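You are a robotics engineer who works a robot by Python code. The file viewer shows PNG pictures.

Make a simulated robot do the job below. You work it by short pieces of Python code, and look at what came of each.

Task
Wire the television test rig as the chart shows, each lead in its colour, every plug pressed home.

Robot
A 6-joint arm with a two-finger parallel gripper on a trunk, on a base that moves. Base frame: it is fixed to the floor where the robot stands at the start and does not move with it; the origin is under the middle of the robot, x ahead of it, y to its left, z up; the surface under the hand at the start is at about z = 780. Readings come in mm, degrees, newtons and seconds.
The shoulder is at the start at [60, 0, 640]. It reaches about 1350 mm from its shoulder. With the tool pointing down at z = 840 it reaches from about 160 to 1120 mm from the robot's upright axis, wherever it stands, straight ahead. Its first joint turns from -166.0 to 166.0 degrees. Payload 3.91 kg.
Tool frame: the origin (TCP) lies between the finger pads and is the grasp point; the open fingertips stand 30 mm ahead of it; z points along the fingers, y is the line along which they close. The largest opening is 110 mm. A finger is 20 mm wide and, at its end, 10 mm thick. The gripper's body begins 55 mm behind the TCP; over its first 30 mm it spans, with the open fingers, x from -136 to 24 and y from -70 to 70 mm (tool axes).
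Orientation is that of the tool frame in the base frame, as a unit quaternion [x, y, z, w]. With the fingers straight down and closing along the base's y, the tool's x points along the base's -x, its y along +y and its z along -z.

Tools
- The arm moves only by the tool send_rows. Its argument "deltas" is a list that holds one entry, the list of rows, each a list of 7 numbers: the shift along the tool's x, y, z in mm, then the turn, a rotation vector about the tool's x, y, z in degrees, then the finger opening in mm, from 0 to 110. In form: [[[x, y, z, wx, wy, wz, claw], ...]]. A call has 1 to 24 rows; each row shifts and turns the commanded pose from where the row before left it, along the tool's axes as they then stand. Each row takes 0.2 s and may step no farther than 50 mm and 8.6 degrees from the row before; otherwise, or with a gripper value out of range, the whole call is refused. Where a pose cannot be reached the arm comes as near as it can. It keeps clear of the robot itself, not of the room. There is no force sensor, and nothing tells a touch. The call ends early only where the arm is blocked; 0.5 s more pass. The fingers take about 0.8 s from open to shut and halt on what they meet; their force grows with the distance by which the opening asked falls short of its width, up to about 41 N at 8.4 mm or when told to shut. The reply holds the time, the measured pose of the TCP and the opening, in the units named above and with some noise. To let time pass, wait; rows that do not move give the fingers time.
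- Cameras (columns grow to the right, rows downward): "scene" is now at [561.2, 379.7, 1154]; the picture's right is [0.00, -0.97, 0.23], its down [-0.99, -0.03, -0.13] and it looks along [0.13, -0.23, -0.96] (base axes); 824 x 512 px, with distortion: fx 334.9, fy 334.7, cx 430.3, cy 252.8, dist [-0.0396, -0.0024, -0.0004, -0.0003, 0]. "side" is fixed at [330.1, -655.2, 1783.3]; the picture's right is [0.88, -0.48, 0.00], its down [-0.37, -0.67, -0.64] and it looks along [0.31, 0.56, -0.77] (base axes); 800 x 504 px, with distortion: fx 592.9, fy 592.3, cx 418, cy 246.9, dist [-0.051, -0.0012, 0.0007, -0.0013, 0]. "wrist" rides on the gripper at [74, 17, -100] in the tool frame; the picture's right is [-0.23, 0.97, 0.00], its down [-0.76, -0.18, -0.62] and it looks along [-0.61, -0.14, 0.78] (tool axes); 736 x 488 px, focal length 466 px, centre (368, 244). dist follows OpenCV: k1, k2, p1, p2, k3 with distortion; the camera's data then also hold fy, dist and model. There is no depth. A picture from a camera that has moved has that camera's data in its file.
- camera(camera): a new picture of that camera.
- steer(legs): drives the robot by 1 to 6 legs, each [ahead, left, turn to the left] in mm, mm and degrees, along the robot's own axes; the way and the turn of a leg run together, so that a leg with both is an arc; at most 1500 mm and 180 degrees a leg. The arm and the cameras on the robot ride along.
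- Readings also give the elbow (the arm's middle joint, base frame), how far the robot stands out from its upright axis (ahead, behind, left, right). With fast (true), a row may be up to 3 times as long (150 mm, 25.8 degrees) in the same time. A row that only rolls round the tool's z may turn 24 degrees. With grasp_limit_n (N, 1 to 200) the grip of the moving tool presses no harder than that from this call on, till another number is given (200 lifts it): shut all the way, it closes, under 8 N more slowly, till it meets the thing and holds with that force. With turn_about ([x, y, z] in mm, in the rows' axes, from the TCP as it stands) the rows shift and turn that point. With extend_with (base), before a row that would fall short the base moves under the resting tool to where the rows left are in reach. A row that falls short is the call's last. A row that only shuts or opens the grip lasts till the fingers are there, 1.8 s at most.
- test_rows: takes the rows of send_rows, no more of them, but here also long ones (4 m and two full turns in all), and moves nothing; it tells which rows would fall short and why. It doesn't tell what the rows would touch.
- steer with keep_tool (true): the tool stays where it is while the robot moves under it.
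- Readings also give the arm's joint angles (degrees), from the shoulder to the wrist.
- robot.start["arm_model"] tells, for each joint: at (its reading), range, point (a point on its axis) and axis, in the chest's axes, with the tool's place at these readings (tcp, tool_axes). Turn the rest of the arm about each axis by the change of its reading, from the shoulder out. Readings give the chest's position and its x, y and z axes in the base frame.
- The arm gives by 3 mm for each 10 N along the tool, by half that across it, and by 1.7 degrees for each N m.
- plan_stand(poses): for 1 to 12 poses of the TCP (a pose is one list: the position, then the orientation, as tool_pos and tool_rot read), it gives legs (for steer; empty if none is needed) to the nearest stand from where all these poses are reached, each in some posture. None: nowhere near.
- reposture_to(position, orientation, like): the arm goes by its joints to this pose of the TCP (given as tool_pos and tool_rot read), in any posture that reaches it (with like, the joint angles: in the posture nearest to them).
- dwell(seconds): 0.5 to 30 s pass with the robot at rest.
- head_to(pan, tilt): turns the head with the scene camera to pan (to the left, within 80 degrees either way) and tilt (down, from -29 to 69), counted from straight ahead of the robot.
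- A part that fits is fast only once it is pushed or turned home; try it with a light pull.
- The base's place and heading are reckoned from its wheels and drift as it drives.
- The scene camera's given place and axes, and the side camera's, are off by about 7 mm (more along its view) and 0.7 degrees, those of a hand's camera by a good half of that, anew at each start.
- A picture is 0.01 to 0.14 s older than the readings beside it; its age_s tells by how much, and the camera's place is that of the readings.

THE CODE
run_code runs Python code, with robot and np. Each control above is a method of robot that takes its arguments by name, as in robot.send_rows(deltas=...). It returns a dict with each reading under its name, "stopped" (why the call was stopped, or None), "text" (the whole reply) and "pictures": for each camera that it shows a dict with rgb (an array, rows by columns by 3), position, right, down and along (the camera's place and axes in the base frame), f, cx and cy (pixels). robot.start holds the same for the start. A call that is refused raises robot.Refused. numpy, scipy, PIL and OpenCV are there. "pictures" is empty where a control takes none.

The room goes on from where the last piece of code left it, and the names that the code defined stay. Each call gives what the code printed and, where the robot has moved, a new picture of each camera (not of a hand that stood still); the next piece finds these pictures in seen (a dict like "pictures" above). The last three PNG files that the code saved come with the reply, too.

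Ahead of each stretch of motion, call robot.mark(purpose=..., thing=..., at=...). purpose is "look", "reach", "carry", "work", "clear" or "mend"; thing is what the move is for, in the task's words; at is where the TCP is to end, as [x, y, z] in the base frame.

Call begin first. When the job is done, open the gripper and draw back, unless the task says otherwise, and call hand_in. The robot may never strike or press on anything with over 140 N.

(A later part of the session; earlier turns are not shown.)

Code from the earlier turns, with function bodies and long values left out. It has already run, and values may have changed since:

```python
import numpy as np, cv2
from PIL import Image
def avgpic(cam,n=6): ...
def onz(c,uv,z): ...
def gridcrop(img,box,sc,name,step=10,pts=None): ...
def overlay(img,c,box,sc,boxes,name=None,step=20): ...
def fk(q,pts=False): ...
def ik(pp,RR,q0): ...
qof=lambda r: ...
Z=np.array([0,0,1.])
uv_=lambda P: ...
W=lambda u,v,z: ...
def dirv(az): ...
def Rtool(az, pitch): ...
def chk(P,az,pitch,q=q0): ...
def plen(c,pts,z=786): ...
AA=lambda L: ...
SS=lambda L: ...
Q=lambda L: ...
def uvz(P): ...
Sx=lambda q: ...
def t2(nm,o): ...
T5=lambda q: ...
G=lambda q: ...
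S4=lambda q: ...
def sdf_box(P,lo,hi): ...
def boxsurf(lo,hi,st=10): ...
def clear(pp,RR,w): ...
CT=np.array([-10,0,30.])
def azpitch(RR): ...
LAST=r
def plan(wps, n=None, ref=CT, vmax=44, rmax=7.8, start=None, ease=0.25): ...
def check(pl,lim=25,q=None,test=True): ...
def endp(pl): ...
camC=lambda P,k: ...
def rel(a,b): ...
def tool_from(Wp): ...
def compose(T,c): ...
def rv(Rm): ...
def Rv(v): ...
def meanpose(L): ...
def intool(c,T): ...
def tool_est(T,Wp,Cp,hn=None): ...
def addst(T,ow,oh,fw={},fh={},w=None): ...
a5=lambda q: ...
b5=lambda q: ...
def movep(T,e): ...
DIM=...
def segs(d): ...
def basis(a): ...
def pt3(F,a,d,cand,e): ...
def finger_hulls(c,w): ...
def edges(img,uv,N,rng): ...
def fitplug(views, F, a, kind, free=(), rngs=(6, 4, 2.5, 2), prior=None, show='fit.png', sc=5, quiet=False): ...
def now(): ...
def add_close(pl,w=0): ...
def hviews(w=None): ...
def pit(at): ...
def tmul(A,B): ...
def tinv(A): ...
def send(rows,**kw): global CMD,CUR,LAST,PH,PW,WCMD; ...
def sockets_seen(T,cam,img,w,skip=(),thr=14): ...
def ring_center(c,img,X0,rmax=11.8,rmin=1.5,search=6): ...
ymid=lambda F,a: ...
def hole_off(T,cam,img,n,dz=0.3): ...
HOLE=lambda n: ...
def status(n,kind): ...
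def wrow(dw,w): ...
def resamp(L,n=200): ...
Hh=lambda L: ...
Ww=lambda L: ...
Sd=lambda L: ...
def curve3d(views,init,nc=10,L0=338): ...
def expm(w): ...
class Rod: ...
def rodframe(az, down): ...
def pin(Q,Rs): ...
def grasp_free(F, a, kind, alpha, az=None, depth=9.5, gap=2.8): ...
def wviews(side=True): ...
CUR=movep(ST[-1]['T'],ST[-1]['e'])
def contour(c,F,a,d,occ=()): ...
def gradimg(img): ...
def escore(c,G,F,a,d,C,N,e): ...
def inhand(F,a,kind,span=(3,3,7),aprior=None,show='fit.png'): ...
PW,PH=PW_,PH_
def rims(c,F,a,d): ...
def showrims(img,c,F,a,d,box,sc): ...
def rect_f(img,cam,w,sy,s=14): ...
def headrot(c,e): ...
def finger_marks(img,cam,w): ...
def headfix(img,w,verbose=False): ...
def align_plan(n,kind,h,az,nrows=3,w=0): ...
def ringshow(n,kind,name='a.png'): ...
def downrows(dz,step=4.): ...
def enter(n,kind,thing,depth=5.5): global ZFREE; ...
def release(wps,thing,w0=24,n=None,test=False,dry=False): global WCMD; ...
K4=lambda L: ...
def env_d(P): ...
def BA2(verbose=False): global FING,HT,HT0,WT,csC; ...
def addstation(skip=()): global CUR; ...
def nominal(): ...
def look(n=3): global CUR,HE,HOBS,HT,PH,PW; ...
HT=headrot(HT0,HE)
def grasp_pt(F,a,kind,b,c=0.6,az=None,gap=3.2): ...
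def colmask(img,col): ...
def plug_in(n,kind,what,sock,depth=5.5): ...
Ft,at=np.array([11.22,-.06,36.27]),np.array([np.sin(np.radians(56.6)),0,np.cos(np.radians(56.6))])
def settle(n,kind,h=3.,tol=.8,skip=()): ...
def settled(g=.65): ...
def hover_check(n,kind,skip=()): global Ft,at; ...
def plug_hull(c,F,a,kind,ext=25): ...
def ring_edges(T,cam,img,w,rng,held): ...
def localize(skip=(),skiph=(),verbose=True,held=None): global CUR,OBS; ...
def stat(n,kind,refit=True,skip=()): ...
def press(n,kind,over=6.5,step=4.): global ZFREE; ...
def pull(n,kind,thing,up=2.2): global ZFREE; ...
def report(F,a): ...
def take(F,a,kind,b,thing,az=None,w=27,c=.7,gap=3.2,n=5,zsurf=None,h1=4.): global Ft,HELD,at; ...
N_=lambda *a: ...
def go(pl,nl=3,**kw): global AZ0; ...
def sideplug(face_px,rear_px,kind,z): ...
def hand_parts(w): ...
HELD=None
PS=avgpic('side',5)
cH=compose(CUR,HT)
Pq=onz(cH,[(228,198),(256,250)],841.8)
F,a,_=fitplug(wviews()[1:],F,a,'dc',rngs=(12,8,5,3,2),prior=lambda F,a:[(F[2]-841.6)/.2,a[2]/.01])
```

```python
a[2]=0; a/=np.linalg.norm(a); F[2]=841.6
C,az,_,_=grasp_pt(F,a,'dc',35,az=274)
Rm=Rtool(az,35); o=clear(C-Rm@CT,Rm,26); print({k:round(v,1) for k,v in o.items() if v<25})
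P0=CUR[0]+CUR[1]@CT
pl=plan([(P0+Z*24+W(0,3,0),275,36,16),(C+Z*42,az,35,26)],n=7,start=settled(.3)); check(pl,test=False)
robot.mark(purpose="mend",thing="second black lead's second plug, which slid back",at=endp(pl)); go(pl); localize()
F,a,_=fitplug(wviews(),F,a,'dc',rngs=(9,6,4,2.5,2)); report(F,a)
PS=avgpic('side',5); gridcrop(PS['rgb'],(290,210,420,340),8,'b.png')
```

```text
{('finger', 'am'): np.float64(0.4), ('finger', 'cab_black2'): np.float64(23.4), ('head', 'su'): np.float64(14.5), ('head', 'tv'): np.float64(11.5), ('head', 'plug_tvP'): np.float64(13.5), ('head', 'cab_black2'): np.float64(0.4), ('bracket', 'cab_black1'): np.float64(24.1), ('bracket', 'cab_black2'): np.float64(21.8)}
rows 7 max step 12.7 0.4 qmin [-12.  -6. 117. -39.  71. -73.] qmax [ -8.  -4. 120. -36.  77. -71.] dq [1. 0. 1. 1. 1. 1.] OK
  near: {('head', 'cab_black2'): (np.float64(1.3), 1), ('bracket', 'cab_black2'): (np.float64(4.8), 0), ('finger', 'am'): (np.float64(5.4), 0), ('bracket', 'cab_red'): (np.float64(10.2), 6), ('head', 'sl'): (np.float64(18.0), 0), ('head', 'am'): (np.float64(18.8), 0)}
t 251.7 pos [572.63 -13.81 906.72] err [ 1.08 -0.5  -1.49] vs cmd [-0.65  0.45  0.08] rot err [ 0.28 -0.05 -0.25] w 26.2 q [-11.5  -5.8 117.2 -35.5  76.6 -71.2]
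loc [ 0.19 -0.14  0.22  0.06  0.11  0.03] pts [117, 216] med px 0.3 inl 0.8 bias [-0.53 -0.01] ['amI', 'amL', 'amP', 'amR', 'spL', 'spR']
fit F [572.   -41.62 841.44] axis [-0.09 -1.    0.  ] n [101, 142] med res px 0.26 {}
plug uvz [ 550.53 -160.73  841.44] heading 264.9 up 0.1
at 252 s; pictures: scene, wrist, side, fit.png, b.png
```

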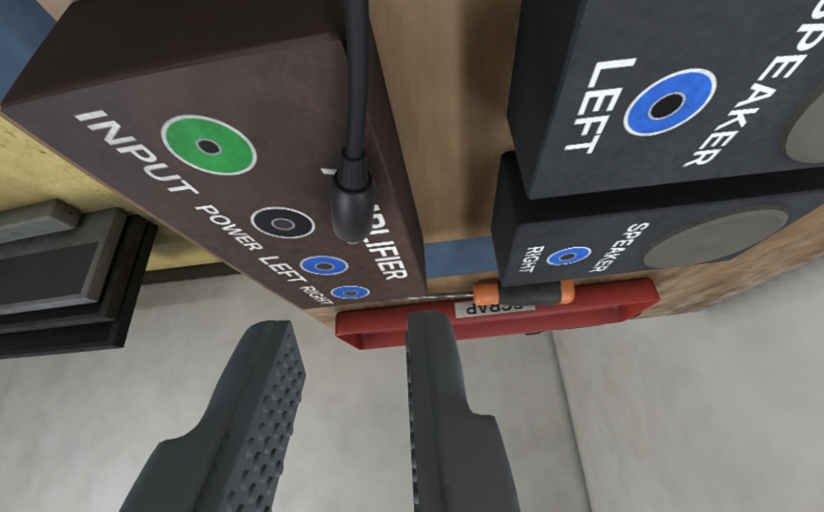

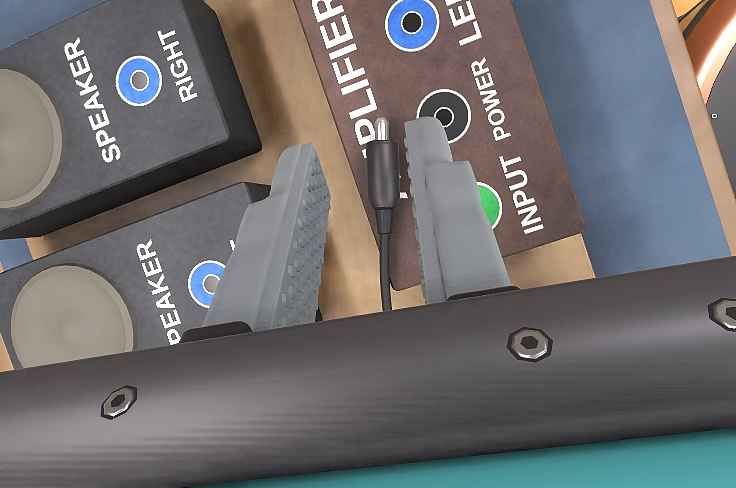

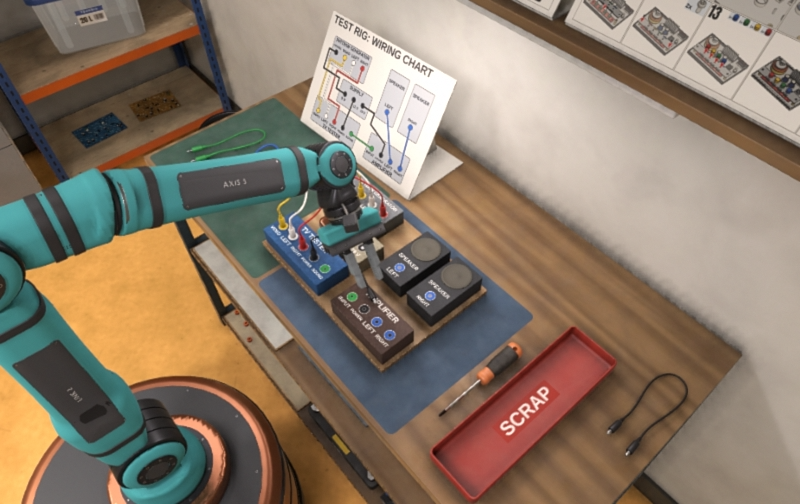

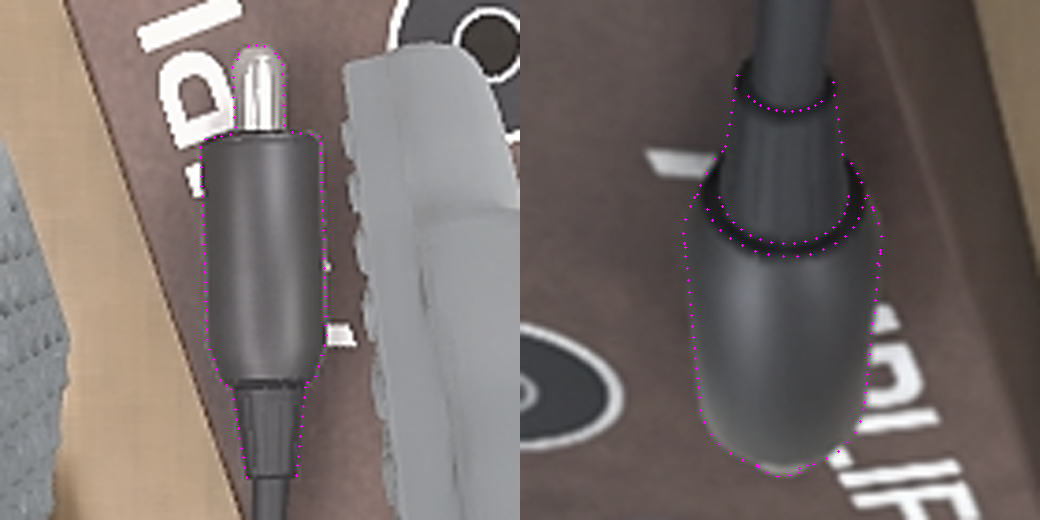

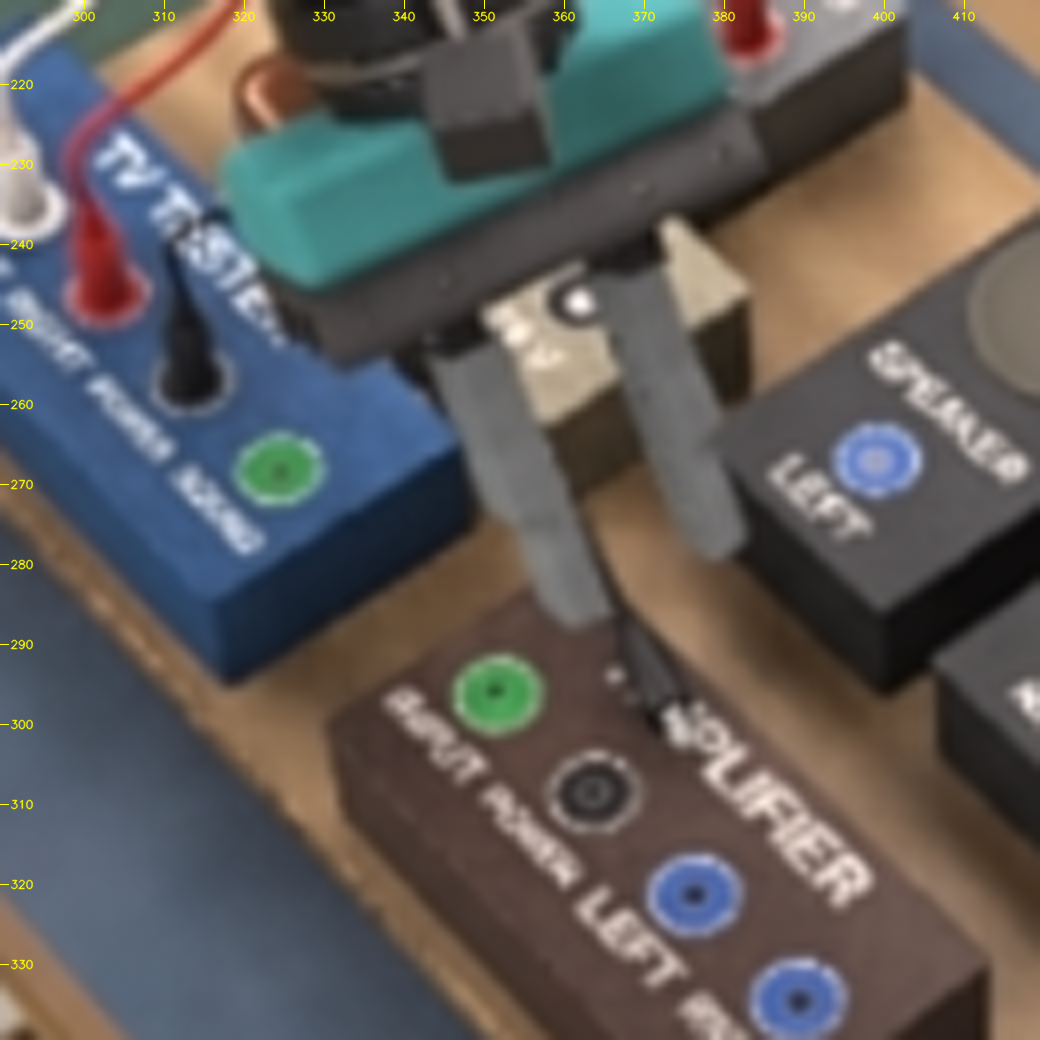

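```python
def take1(F,a,kind,b,thing,az=None,w=22,c=-.3,gap=3.2,n=5,purpose="reach"):
    global Ft,at,HELD
    C,az_,Ft0,at0=grasp_pt(F,a,kind,b,az=az,c=c,gap=gap)
    pl=add_close(plan([(C,az_,b,w)],n=n,start=settled(.3),ease=.35)); check(pl,test=False,lim=12)
    robot.mark(purpose=purpose,thing=thing,at=endp(pl)); go(pl); print('w',LAST['width'])
    if LAST['width']<5: print('EMPTY'); return
    HELD=kind; al=np.radians(90-b)+np.arcsin(a[2]); at0=np.array([np.sin(al),0,np.cos(al)])
    Ft,at=inhand(Ft0,at0,kind,span=(4.5,3.6,6)); n_=np.array([at[2],0,-at[0]]); print('corner gap',round((Ft-np.array([10,0,30]))@at,1),'depth',round((Ft-CT)@n_,1))
take1(F,a,'dc',34.5,"second black lead's second plug",az=270,w=21,c=-.2,gap=3.6,purpose="mend")
```

```text
rows 6 max step 12.7 1.1 qmin [-12.  -5. 117. -35.  75. -71.] qmax [-12.  -3. 119. -35.  77. -66.] dq [0. 1. 1. 0. 1. 2.] OK
  near: {('head', 'cab_black2'): (np.float64(-2.1), 1), ('finger', 'am'): (np.float64(-0.6), 4), ('head', 'tv'): (np.float64(11.3), 4)}
t 253.6 pos [572.59 -12.31 865.3 ] err [-1.    0.55 -0.01] vs cmd [-1.73  0.72  0.7 ] rot err [-0.2  -0.14 -0.05] w 10.6 q [-11.5  -3.7 119.7 -35.4  74.8 -65.4]
w 10.6
grid [ 8.02  0.   35.31] 58.6 0.92 refined [ 8.19  0.08 35.68] 58.3 yaw 0.1
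corner gap 1.4 depth 4.7
at 254 s; pictures: scene, wrist, side, fit.png
```

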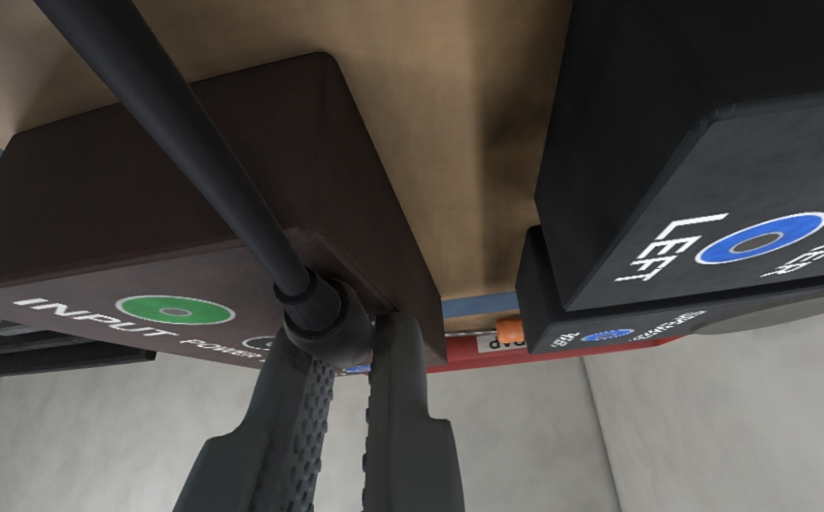

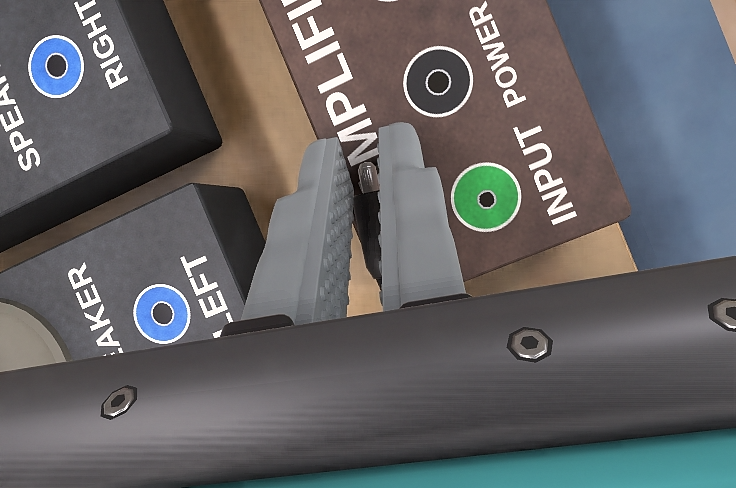

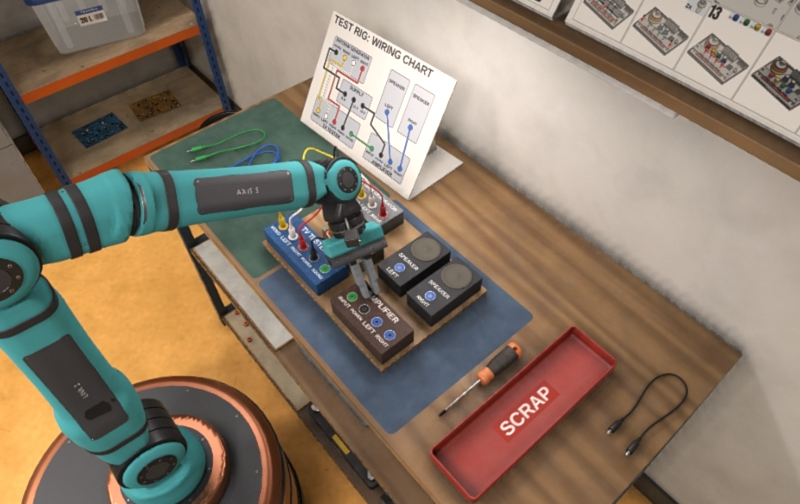

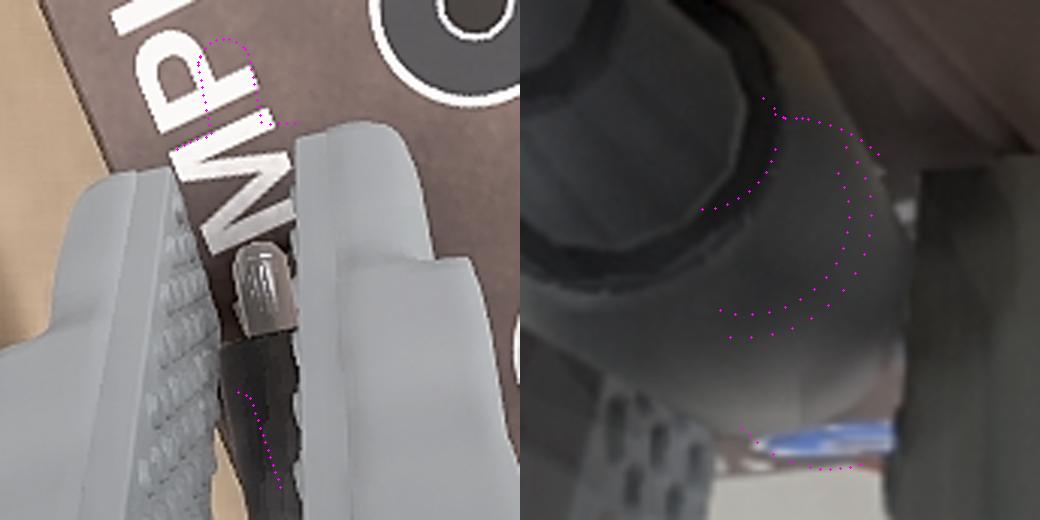

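```python
HELD=None; localize()
al=np.radians(55.5); at0=np.array([np.sin(al),0,np.cos(al)])
Ft,at=inhand(Ft-at0*16,at0,'dc',span=(5,3,8))
Fw=CUR[0]+CUR[1]@Ft; report(Fw,CUR[1]@at); print('face from rear corner',(Ft-CT)@at)
```

```text
loc [ 0.29 -0.12  0.64 -0.17  0.04  0.06] pts [135, 80] med px 0.2 inl 0.92 bias [-0.46  0.02] ['amI', 'amP', 'spL', 'spR']
grid [-7.43  0.08 21.95] 59.5 1.39 refined [-7.33  0.02 22.2 ] 59.6 yaw -0.6
plug uvz [ 556.14 -138.91  843.53] heading 270.6 up 4.4
face from rear corner -1.6501940335989729
at 254 s; pictures: fit.png
```

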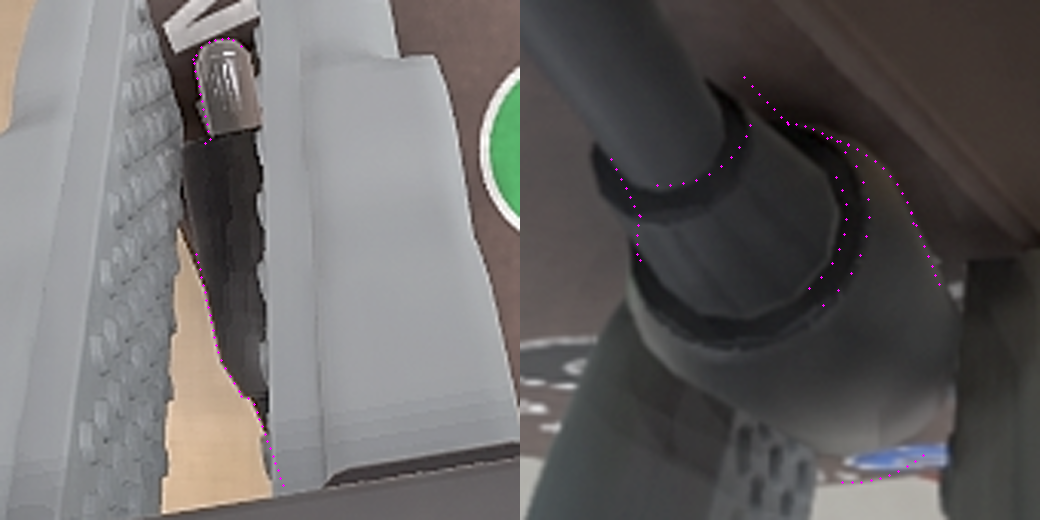

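```python
P0=CUR[0]+CUR[1]@CT; u0=uv_(P0); print(u0)
pl=plan([(W(u0[0]-3,u0[1]-18,u0[2]+4),270,34.5,0),(W(545,-195,u0[2]+4),271,34.5,0),(W(538,-246,u0[2]+2),272,34.5,0)],n=10,start=settled(.3),ease=.4); check(pl,test=False,lim=12)
robot.mark(purpose="mend",thing="second black lead's second plug, drawn to a steadier place",at=endp(pl)); go(pl); localize()
PS=avgpic('side',3); gridcrop(PS['rgb'],(290,210,420,340),8,'b.png')
```

```text
[ 555.69 -141.14  835.6 ]
rows 10 max step 17.3 0.6 qmin [-11.  -5. 119. -38.  68. -76.] qmax [  0.  -3. 120. -35.  75. -66.] dq [2. 0. 0. 1. 1. 2.] OK
  near: {('head', 'cab_black2'): (np.float64(-1.0), 1), ('finger', 'am'): (np.float64(1.0), 0), ('bracket', 'cab_black2'): (np.float64(11.1), 3)}
t 256.0 pos [ 576.55 -118.17  866.9 ] err [-0.79  0.7  -1.09] vs cmd [-2.35  0.84  0.58] rot err [ 0.28  0.14 -0.22] w 10.8 q [  0.4  -4.7 120.5 -37.4  67.7 -76.5]
loc [-0.28  0.09  0.05  0.29  0.32 -0.23] pts [25, 56] med px 0.24 inl 0.78 bias [-0.23 -0.53] ['amL', 'amR', 'spR']
at 256 s; pictures: scene, wrist, side, b.png
```

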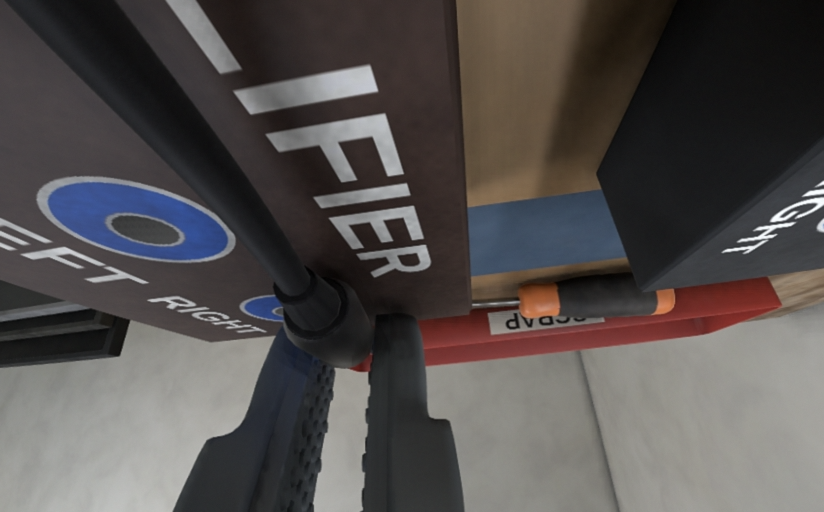

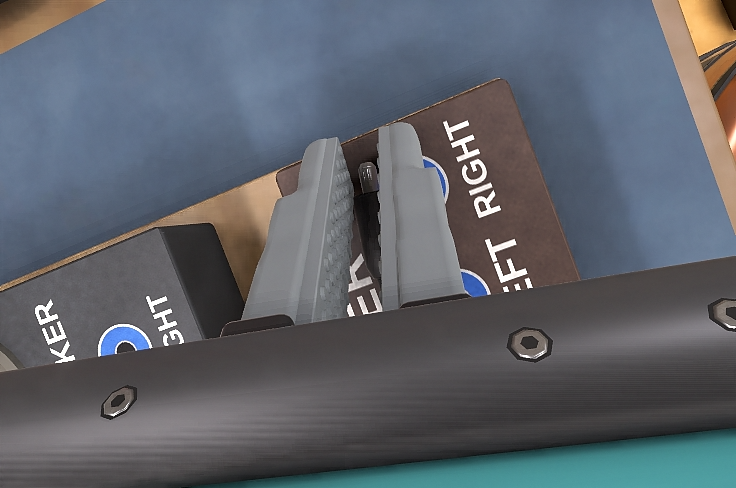

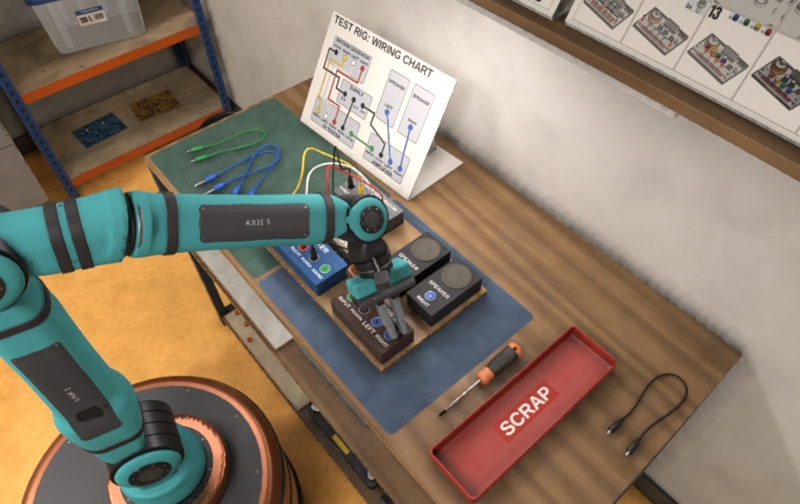

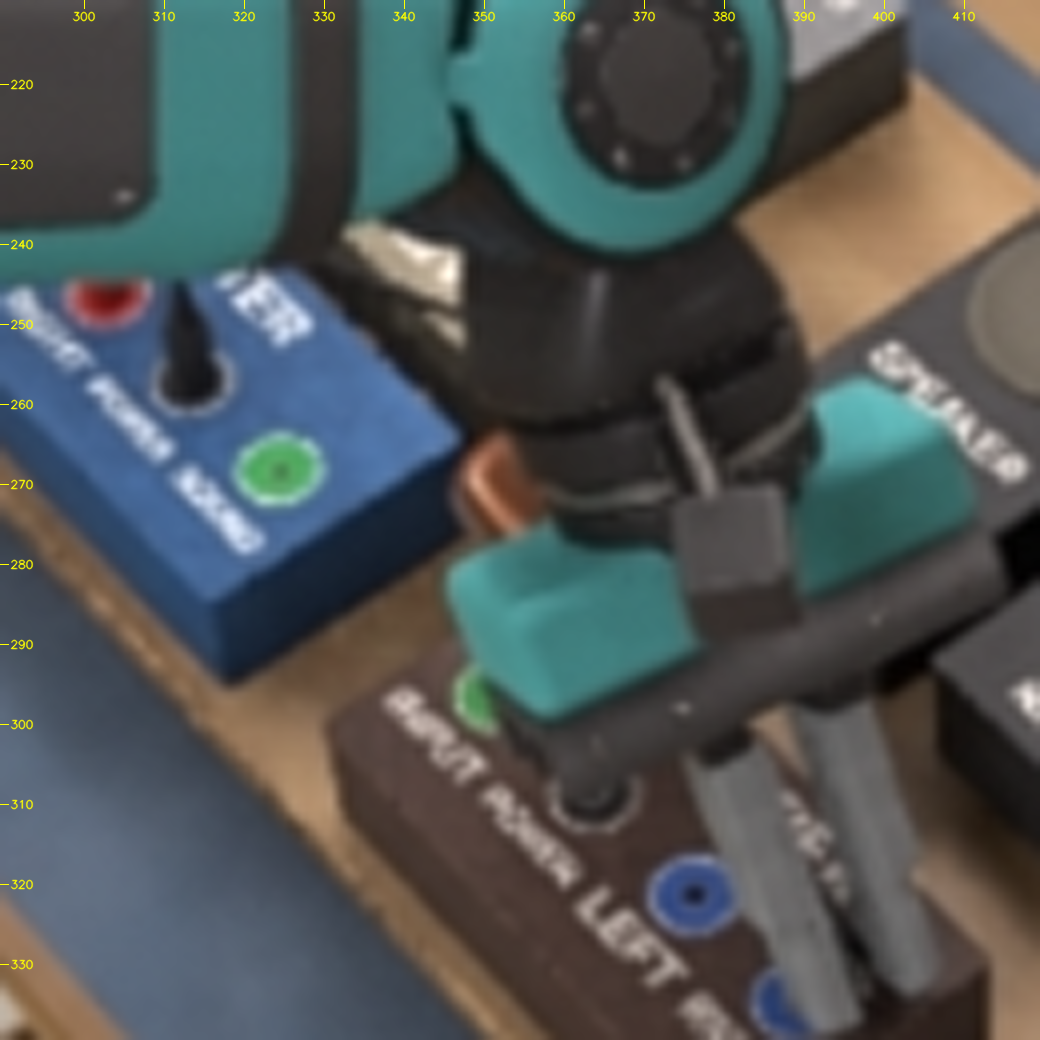

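```python
Fw=CUR[0]+CUR[1]@Ft; aw=CUR[1]@at; aw[2]=0; aw/=np.linalg.norm(aw); Fw[2]=841.6
d=-aw*21.5
robot.mark(purpose="mend",thing="second black lead's second plug, gripped anew",at=[float(v) for v in CUR[0]+d])
send([wrow([0,0,0],22),wrow(d*.2+.5*Z,22),wrow(d*.5+.5*Z,22),wrow(d*.3,22)]); look(2); localize()
F,a,_=fitplug(wviews(),Fw,aw,'dc',rngs=(10,7,4,2.5,2)); report(F,a)
C,az_,Ft0,at0=grasp_pt(F,a,'dc',34.5,az=272,c=.1); print(C-(CUR[0]+CUR[1]@CT))
```

```text
loc [ 0.08  0.18  0.4  -0.11  0.18  0.11] pts [64, 83] med px 0.25 inl 0.96 bias [-0.56 -0.08] ['amL', 'amP', 'amR', 'spR']
fit F [ 575.54 -121.33  842.2 ] axis [-0.02 -1.    0.01] n [130, 161] med res px 0.13 {}
plug uvz [ 537.26 -239.41  842.2 ] heading 269.1 up 0.8
[-0.75  3.58 -2.62]
at 257 s; pictures: scene, wrist, side, fit.png
```

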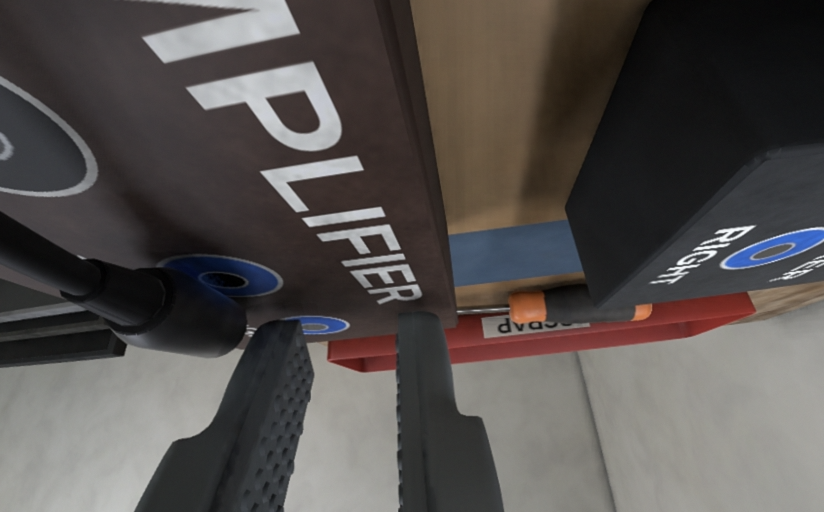

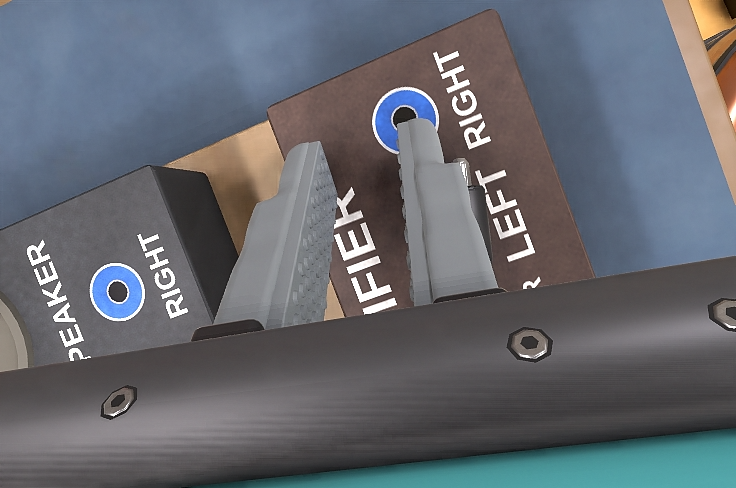

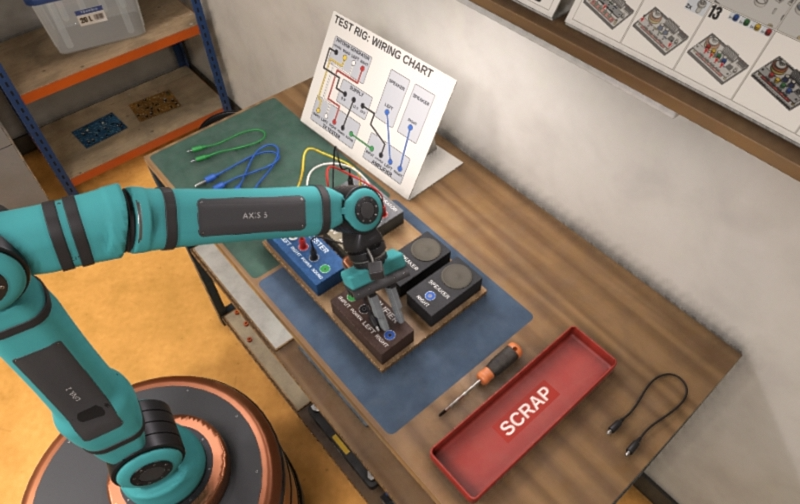

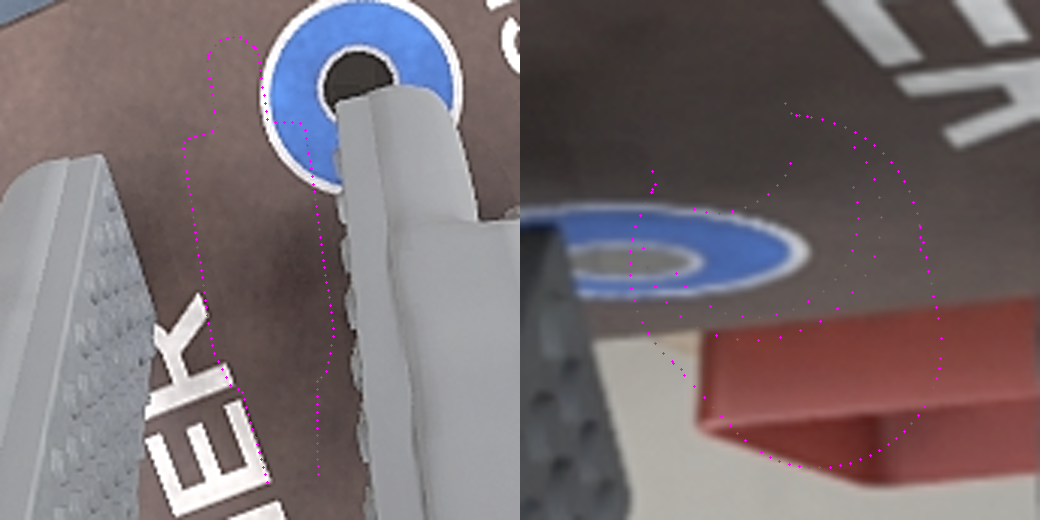

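```python
look(3); localize()
cH=compose(CUR,HT); cW=compose(CUR,WT)
Pq=onz(cH,[(88,280),(140,298)],841.8); print(uv_(Pq[0]),uv_(Pq[1]), uv_(onz(cW,[(461,159)],841.8)[0]))
tip=onz(cW,[(461,159)],841.8)[0]; a=(tip-Pq[0])/np.linalg.norm(tip-Pq[0]); F=tip-a*9.6
F,a,_=fitplug(wviews(),F,a,'dc',rngs=(12,8,5,3,2),prior=lambda F,a:[(F[2]-841.6)/.5,a[2]/.03]); report(F,a)
Image.fromarray((255*(PH['rgb']/255.)**.7).astype(np.uint8)).save('a.png')
PS=avgpic('side',5); gridcrop((255*(PS['rgb']/255.)**.7).astype(np.uint8),(290,210,420,350),7,'b.png')
```

```text
loc [ 0.17  0.23 -0.05  0.05  0.17  0.08] pts [64, 83] med px 0.35 inl 0.8 bias [-0.81  0.01] ['amL', 'amP', 'amR', 'spR']
[ 518.5  -183.58  841.8 ] [ 518.77 -191.65  841.8 ] [ 513.31 -221.55  841.8 ]
fit F [549.19 -99.58 841.37] axis [-0.02 -1.   -0.08] n [54, 231] med res px 0.33 {}
plug uvz [ 516.06 -212.61  841.37] heading 268.6 up -4.6
at 257 s; pictures: fit.png, a.png, b.png
```

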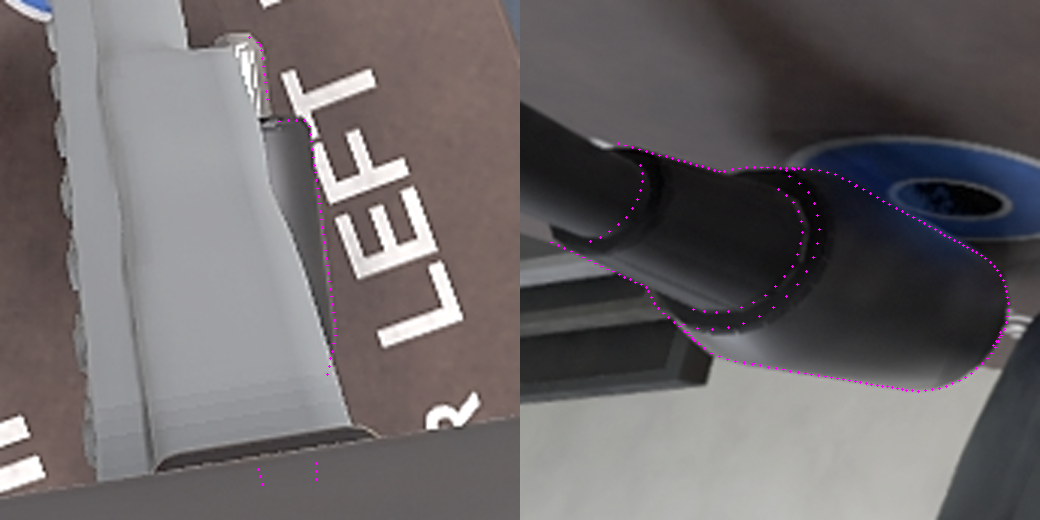

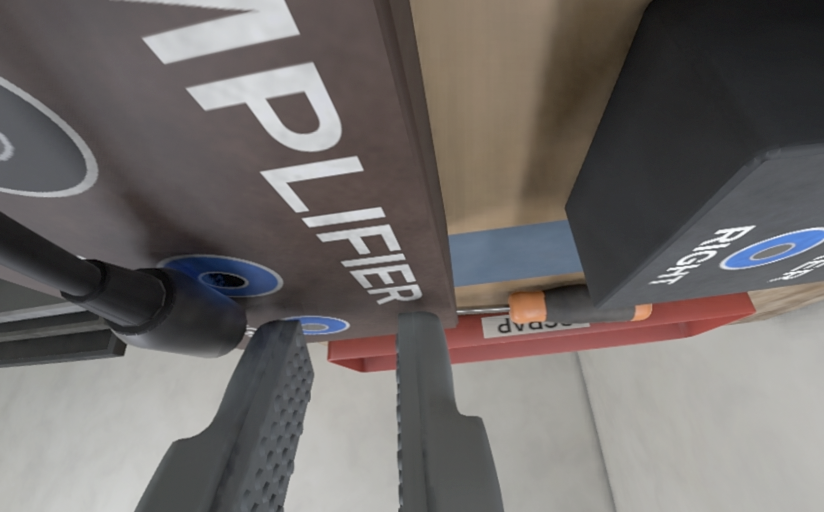

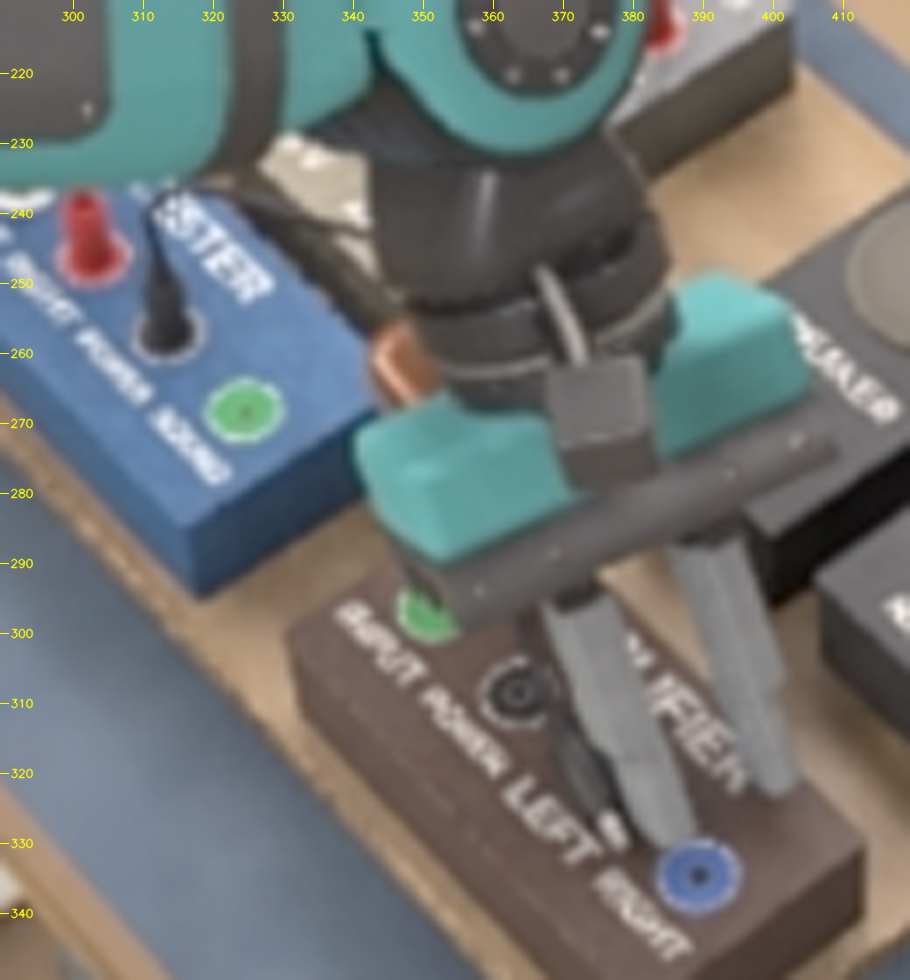

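```python
a0=a.copy(); a0[2]=0; a0/=np.linalg.norm(a0); F0=F.copy(); F0[2]=841.8
def gp_yaw(F,a,kind,b,az,c=.1,gap=3.2):
    # plug turns about the middle of the pads' hold when the fingers close
    M=F-a*12; a2=dirv(az); return grasp_pt(M+a2*12,a2,kind,b,az=az,c=c,gap=gap)
print(uv_(grasp_pt(F0,a0,'dc',35,az=288)[0]),uv_(gp_yaw(F0,a0,'dc',35,288)[0]))
C,az,_,_=grasp_pt(F0,a0,'dc',35,az=288)
Rm=Rtool(az,35); o=clear(C-Rm@CT,Rm,30); print({k:round(v,1) for k,v in o.items() if v<25})
P0=CUR[0]+CUR[1]@CT
pl=plan([(P0+Z*24+W(-2,1,0),275,35,24),(C+Z*38,az,35,30)],n=8,start=settled(.3)); check(pl,test=False)
robot.mark(purpose="mend",thing="second black lead's second plug, gripped anew",at=endp(pl)); go(pl); localize()
F,a,_=fitplug(wviews(),F,a,'dc',rngs=(9,6,4,2.5,2)); report(F,a)
PS=avgpic('side',5); gridcrop((255*(PS['rgb']/255.)**.7).astype(np.uint8),(290,210,420,350),7,'b.png')
```

```text
[ 519.86 -193.52  836.1 ] [ 518.08 -193.4   835.6 ]
{('finger', 'am'): np.float64(0.6), ('head', 'am'): np.float64(11.8), ('head', 'cab_black2'): np.float64(21.7)}
rows 8 max step 12.6 2.9 qmin [ -5. -12. 119. -38.  65. -87.] qmax [ -2.  -5. 123. -37.  70. -75.] dq [1. 1. 1. 0. 1. 2.] OK
  near: {('finger', 'am'): (np.float64(6.9), 0), ('head', 'am'): (np.float64(19.2), 0), ('head', 'cab_black2'): (np.float64(23.1), 0), ('head', 'sl'): (np.float64(24.8), 0)}
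t 259.6 pos [543.48 -71.64 902.59] err [-2.63 -0.11 -1.82] vs cmd [-3.78  0.43 -0.3 ] rot err [-0.06 -0.37  0.25] w 29.8 q [ -5.1 -12.3 123.7 -38.2  64.8 -87.4]
loc [ 0.01 -0.37  0.55  0.03  0.21  0.08] pts [137, 112] med px 0.44 inl 0.71 bias [-0.5  0.1] ['amL', 'amP', 'amR', 'spL', 'spR']
fit F [548.99 -99.81 841.51] axis [-0.04 -1.   -0.08] n [104, 136] med res px 0.33 {}
plug uvz [ 515.82 -212.8   841.51] heading 267.6 up -4.7
at 260 s; pictures: scene, wrist, side, fit.png, b.png
```

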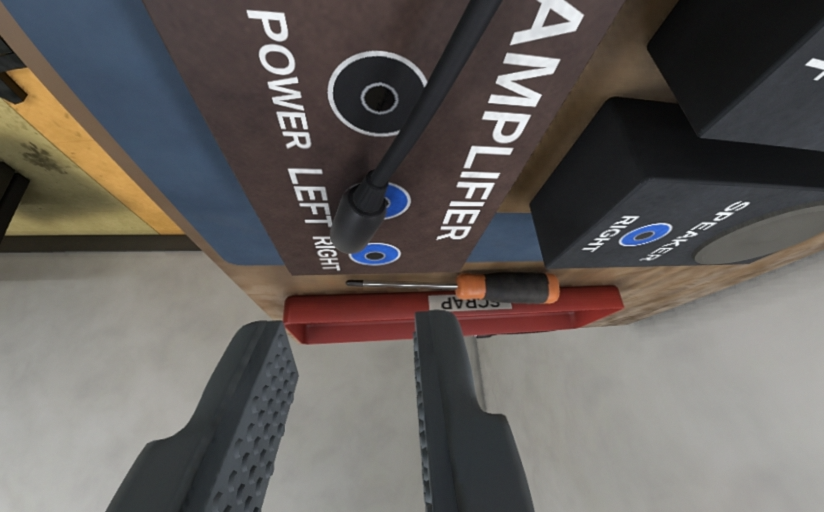

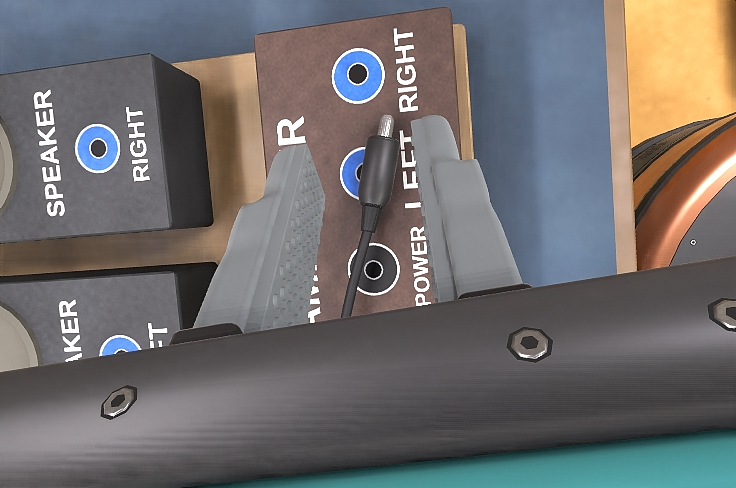

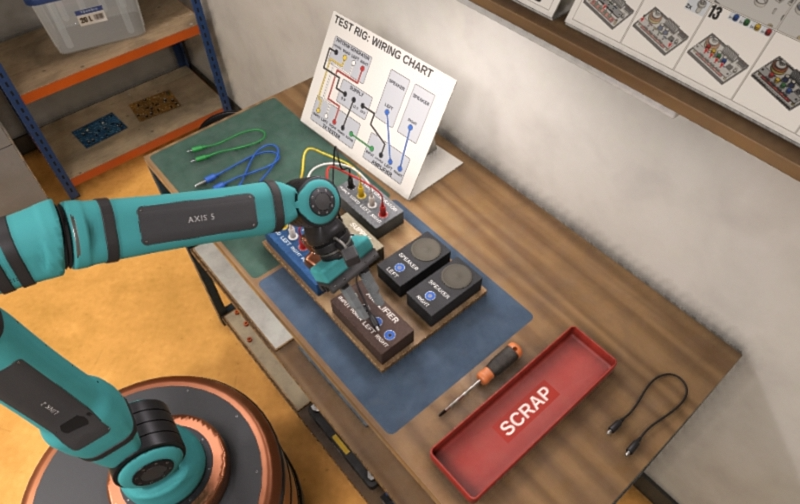

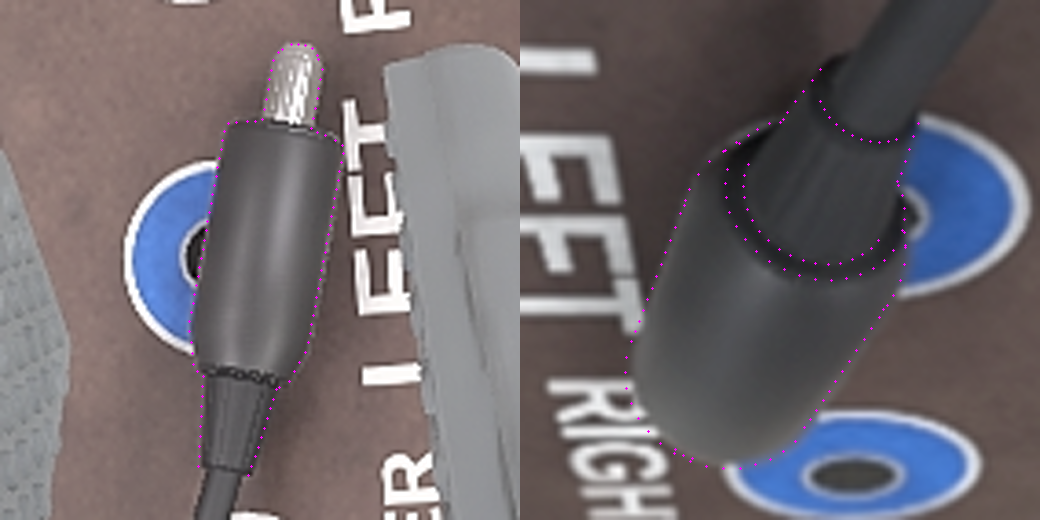

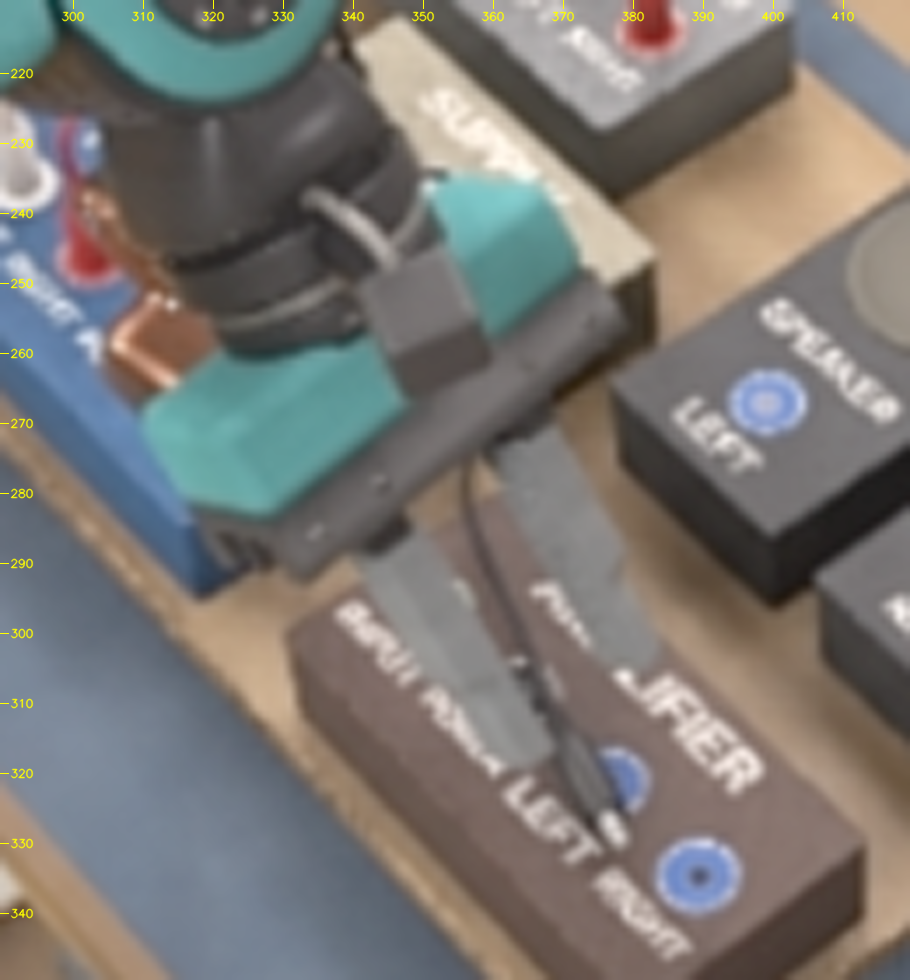

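```python
def pscore(F,a,kind):
    d=DIM[kind]; return sum(escore(c,gradimg(im),F,a,d,*contour(c,F,a,d,occ)) for c,im,occ in wviews())
def take(F,a,kind,b,thing,az=None,w=27,c=.1,gap=3.2,n=5,h1=4.,purpose="reach"):
    global Ft,at,HELD
    def gp(F,a):
        if az is None: return grasp_pt(F,a,kind,b,c=c,gap=gap)[:3]
        a2=dirv(az)*np.sqrt(1-a[2]**2)+Z*a[2]; return grasp_pt(F-a*15+a2*15,a2,kind,b,az=az,c=c,gap=gap)[:3]
    s0=pscore(F,a,kind); C,az_,Ft0=gp(F,a)
    pl=plan([(C+Z*h1,az_,b,w)],n=n,start=settled(.3)); check(pl,test=False,lim=12)
    robot.mark(purpose=purpose,thing=thing,at=[float(v) for v in pl['poses'][-1][0]-Z*h1]); go(pl,2)
    F2,a2,_=fitplug(wviews(),F,a,kind,rngs=(10,7,4,2.5,2),show='fit2.png',quiet=True,prior=lambda F_,a_:(a_-a)/.01)
    s1=pscore(F2,a2,kind); print('seen shift',F2-F,'score',round(s0,2),round(s1,2))
    if np.linalg.norm(F2-F)>6 or s1<.62*s0: print('plug moved, not closing'); return F2,a2
    C,az_,Ft0=gp(F2,a2); d=C-(CUR[0]+CUR[1]@CT); print('last step',d)
    send([wrow(d,w),[0,0,0,0,0,0,0]]); look(); print('w',LAST['width'])
    if LAST['width']<5: print('EMPTY'); return
    HELD=kind; al=np.radians(90-b)+np.arcsin(a[2]); at0=np.array([np.sin(al),0,np.cos(al)])
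    Ft,at=inhand(Ft0,at0,kind,span=(3.5,3,6)); n_=np.array([at[2],0,-at[0]]); print('corner gap',round((Ft-np.array([10,0,30]))@at,1),'depth',round((Ft-CT)@n_,1))
take(F,a,'dc',32,"second black lead's second plug",az=286,w=30,c=-.5,gap=3.8,purpose="mend")
```

```text
rows 5 max step 8.8 1.0 qmin [ -5. -12. 124. -38.  63. -87.] qmax [ -4. -10. 125. -36.  65. -86.] dq [0. 0. 0. 1. 1. 0.] OK
  near: {('finger', 'am'): (np.float64(4.2), 4)}
t 261.1 pos [548.52 -71.08 870.32] err [ 2.54  1.13 -0.11] vs cmd [-0.64  0.93  0.65] rot err [ 0.02  0.06 -0.19] w 29.8 q [ -4.2 -10.1 124.8 -35.5  63.1 -85.8]
seen shift [-0.07 -0.56  0.04] score 1.39 1.31
last step [-2.79 -1.67 -4.01]
head fix doubtful [-0.1 -0.1] -0.789999999999996
w 10.8
grid [13.26  0.   38.41] 54.3 1.39 refined [13.27  0.39 37.82] 55.1 yaw 1.0
corner gap 7.2 depth 6.9
at 262 s; pictures: scene, wrist, side, fit2.png, fit.png
```

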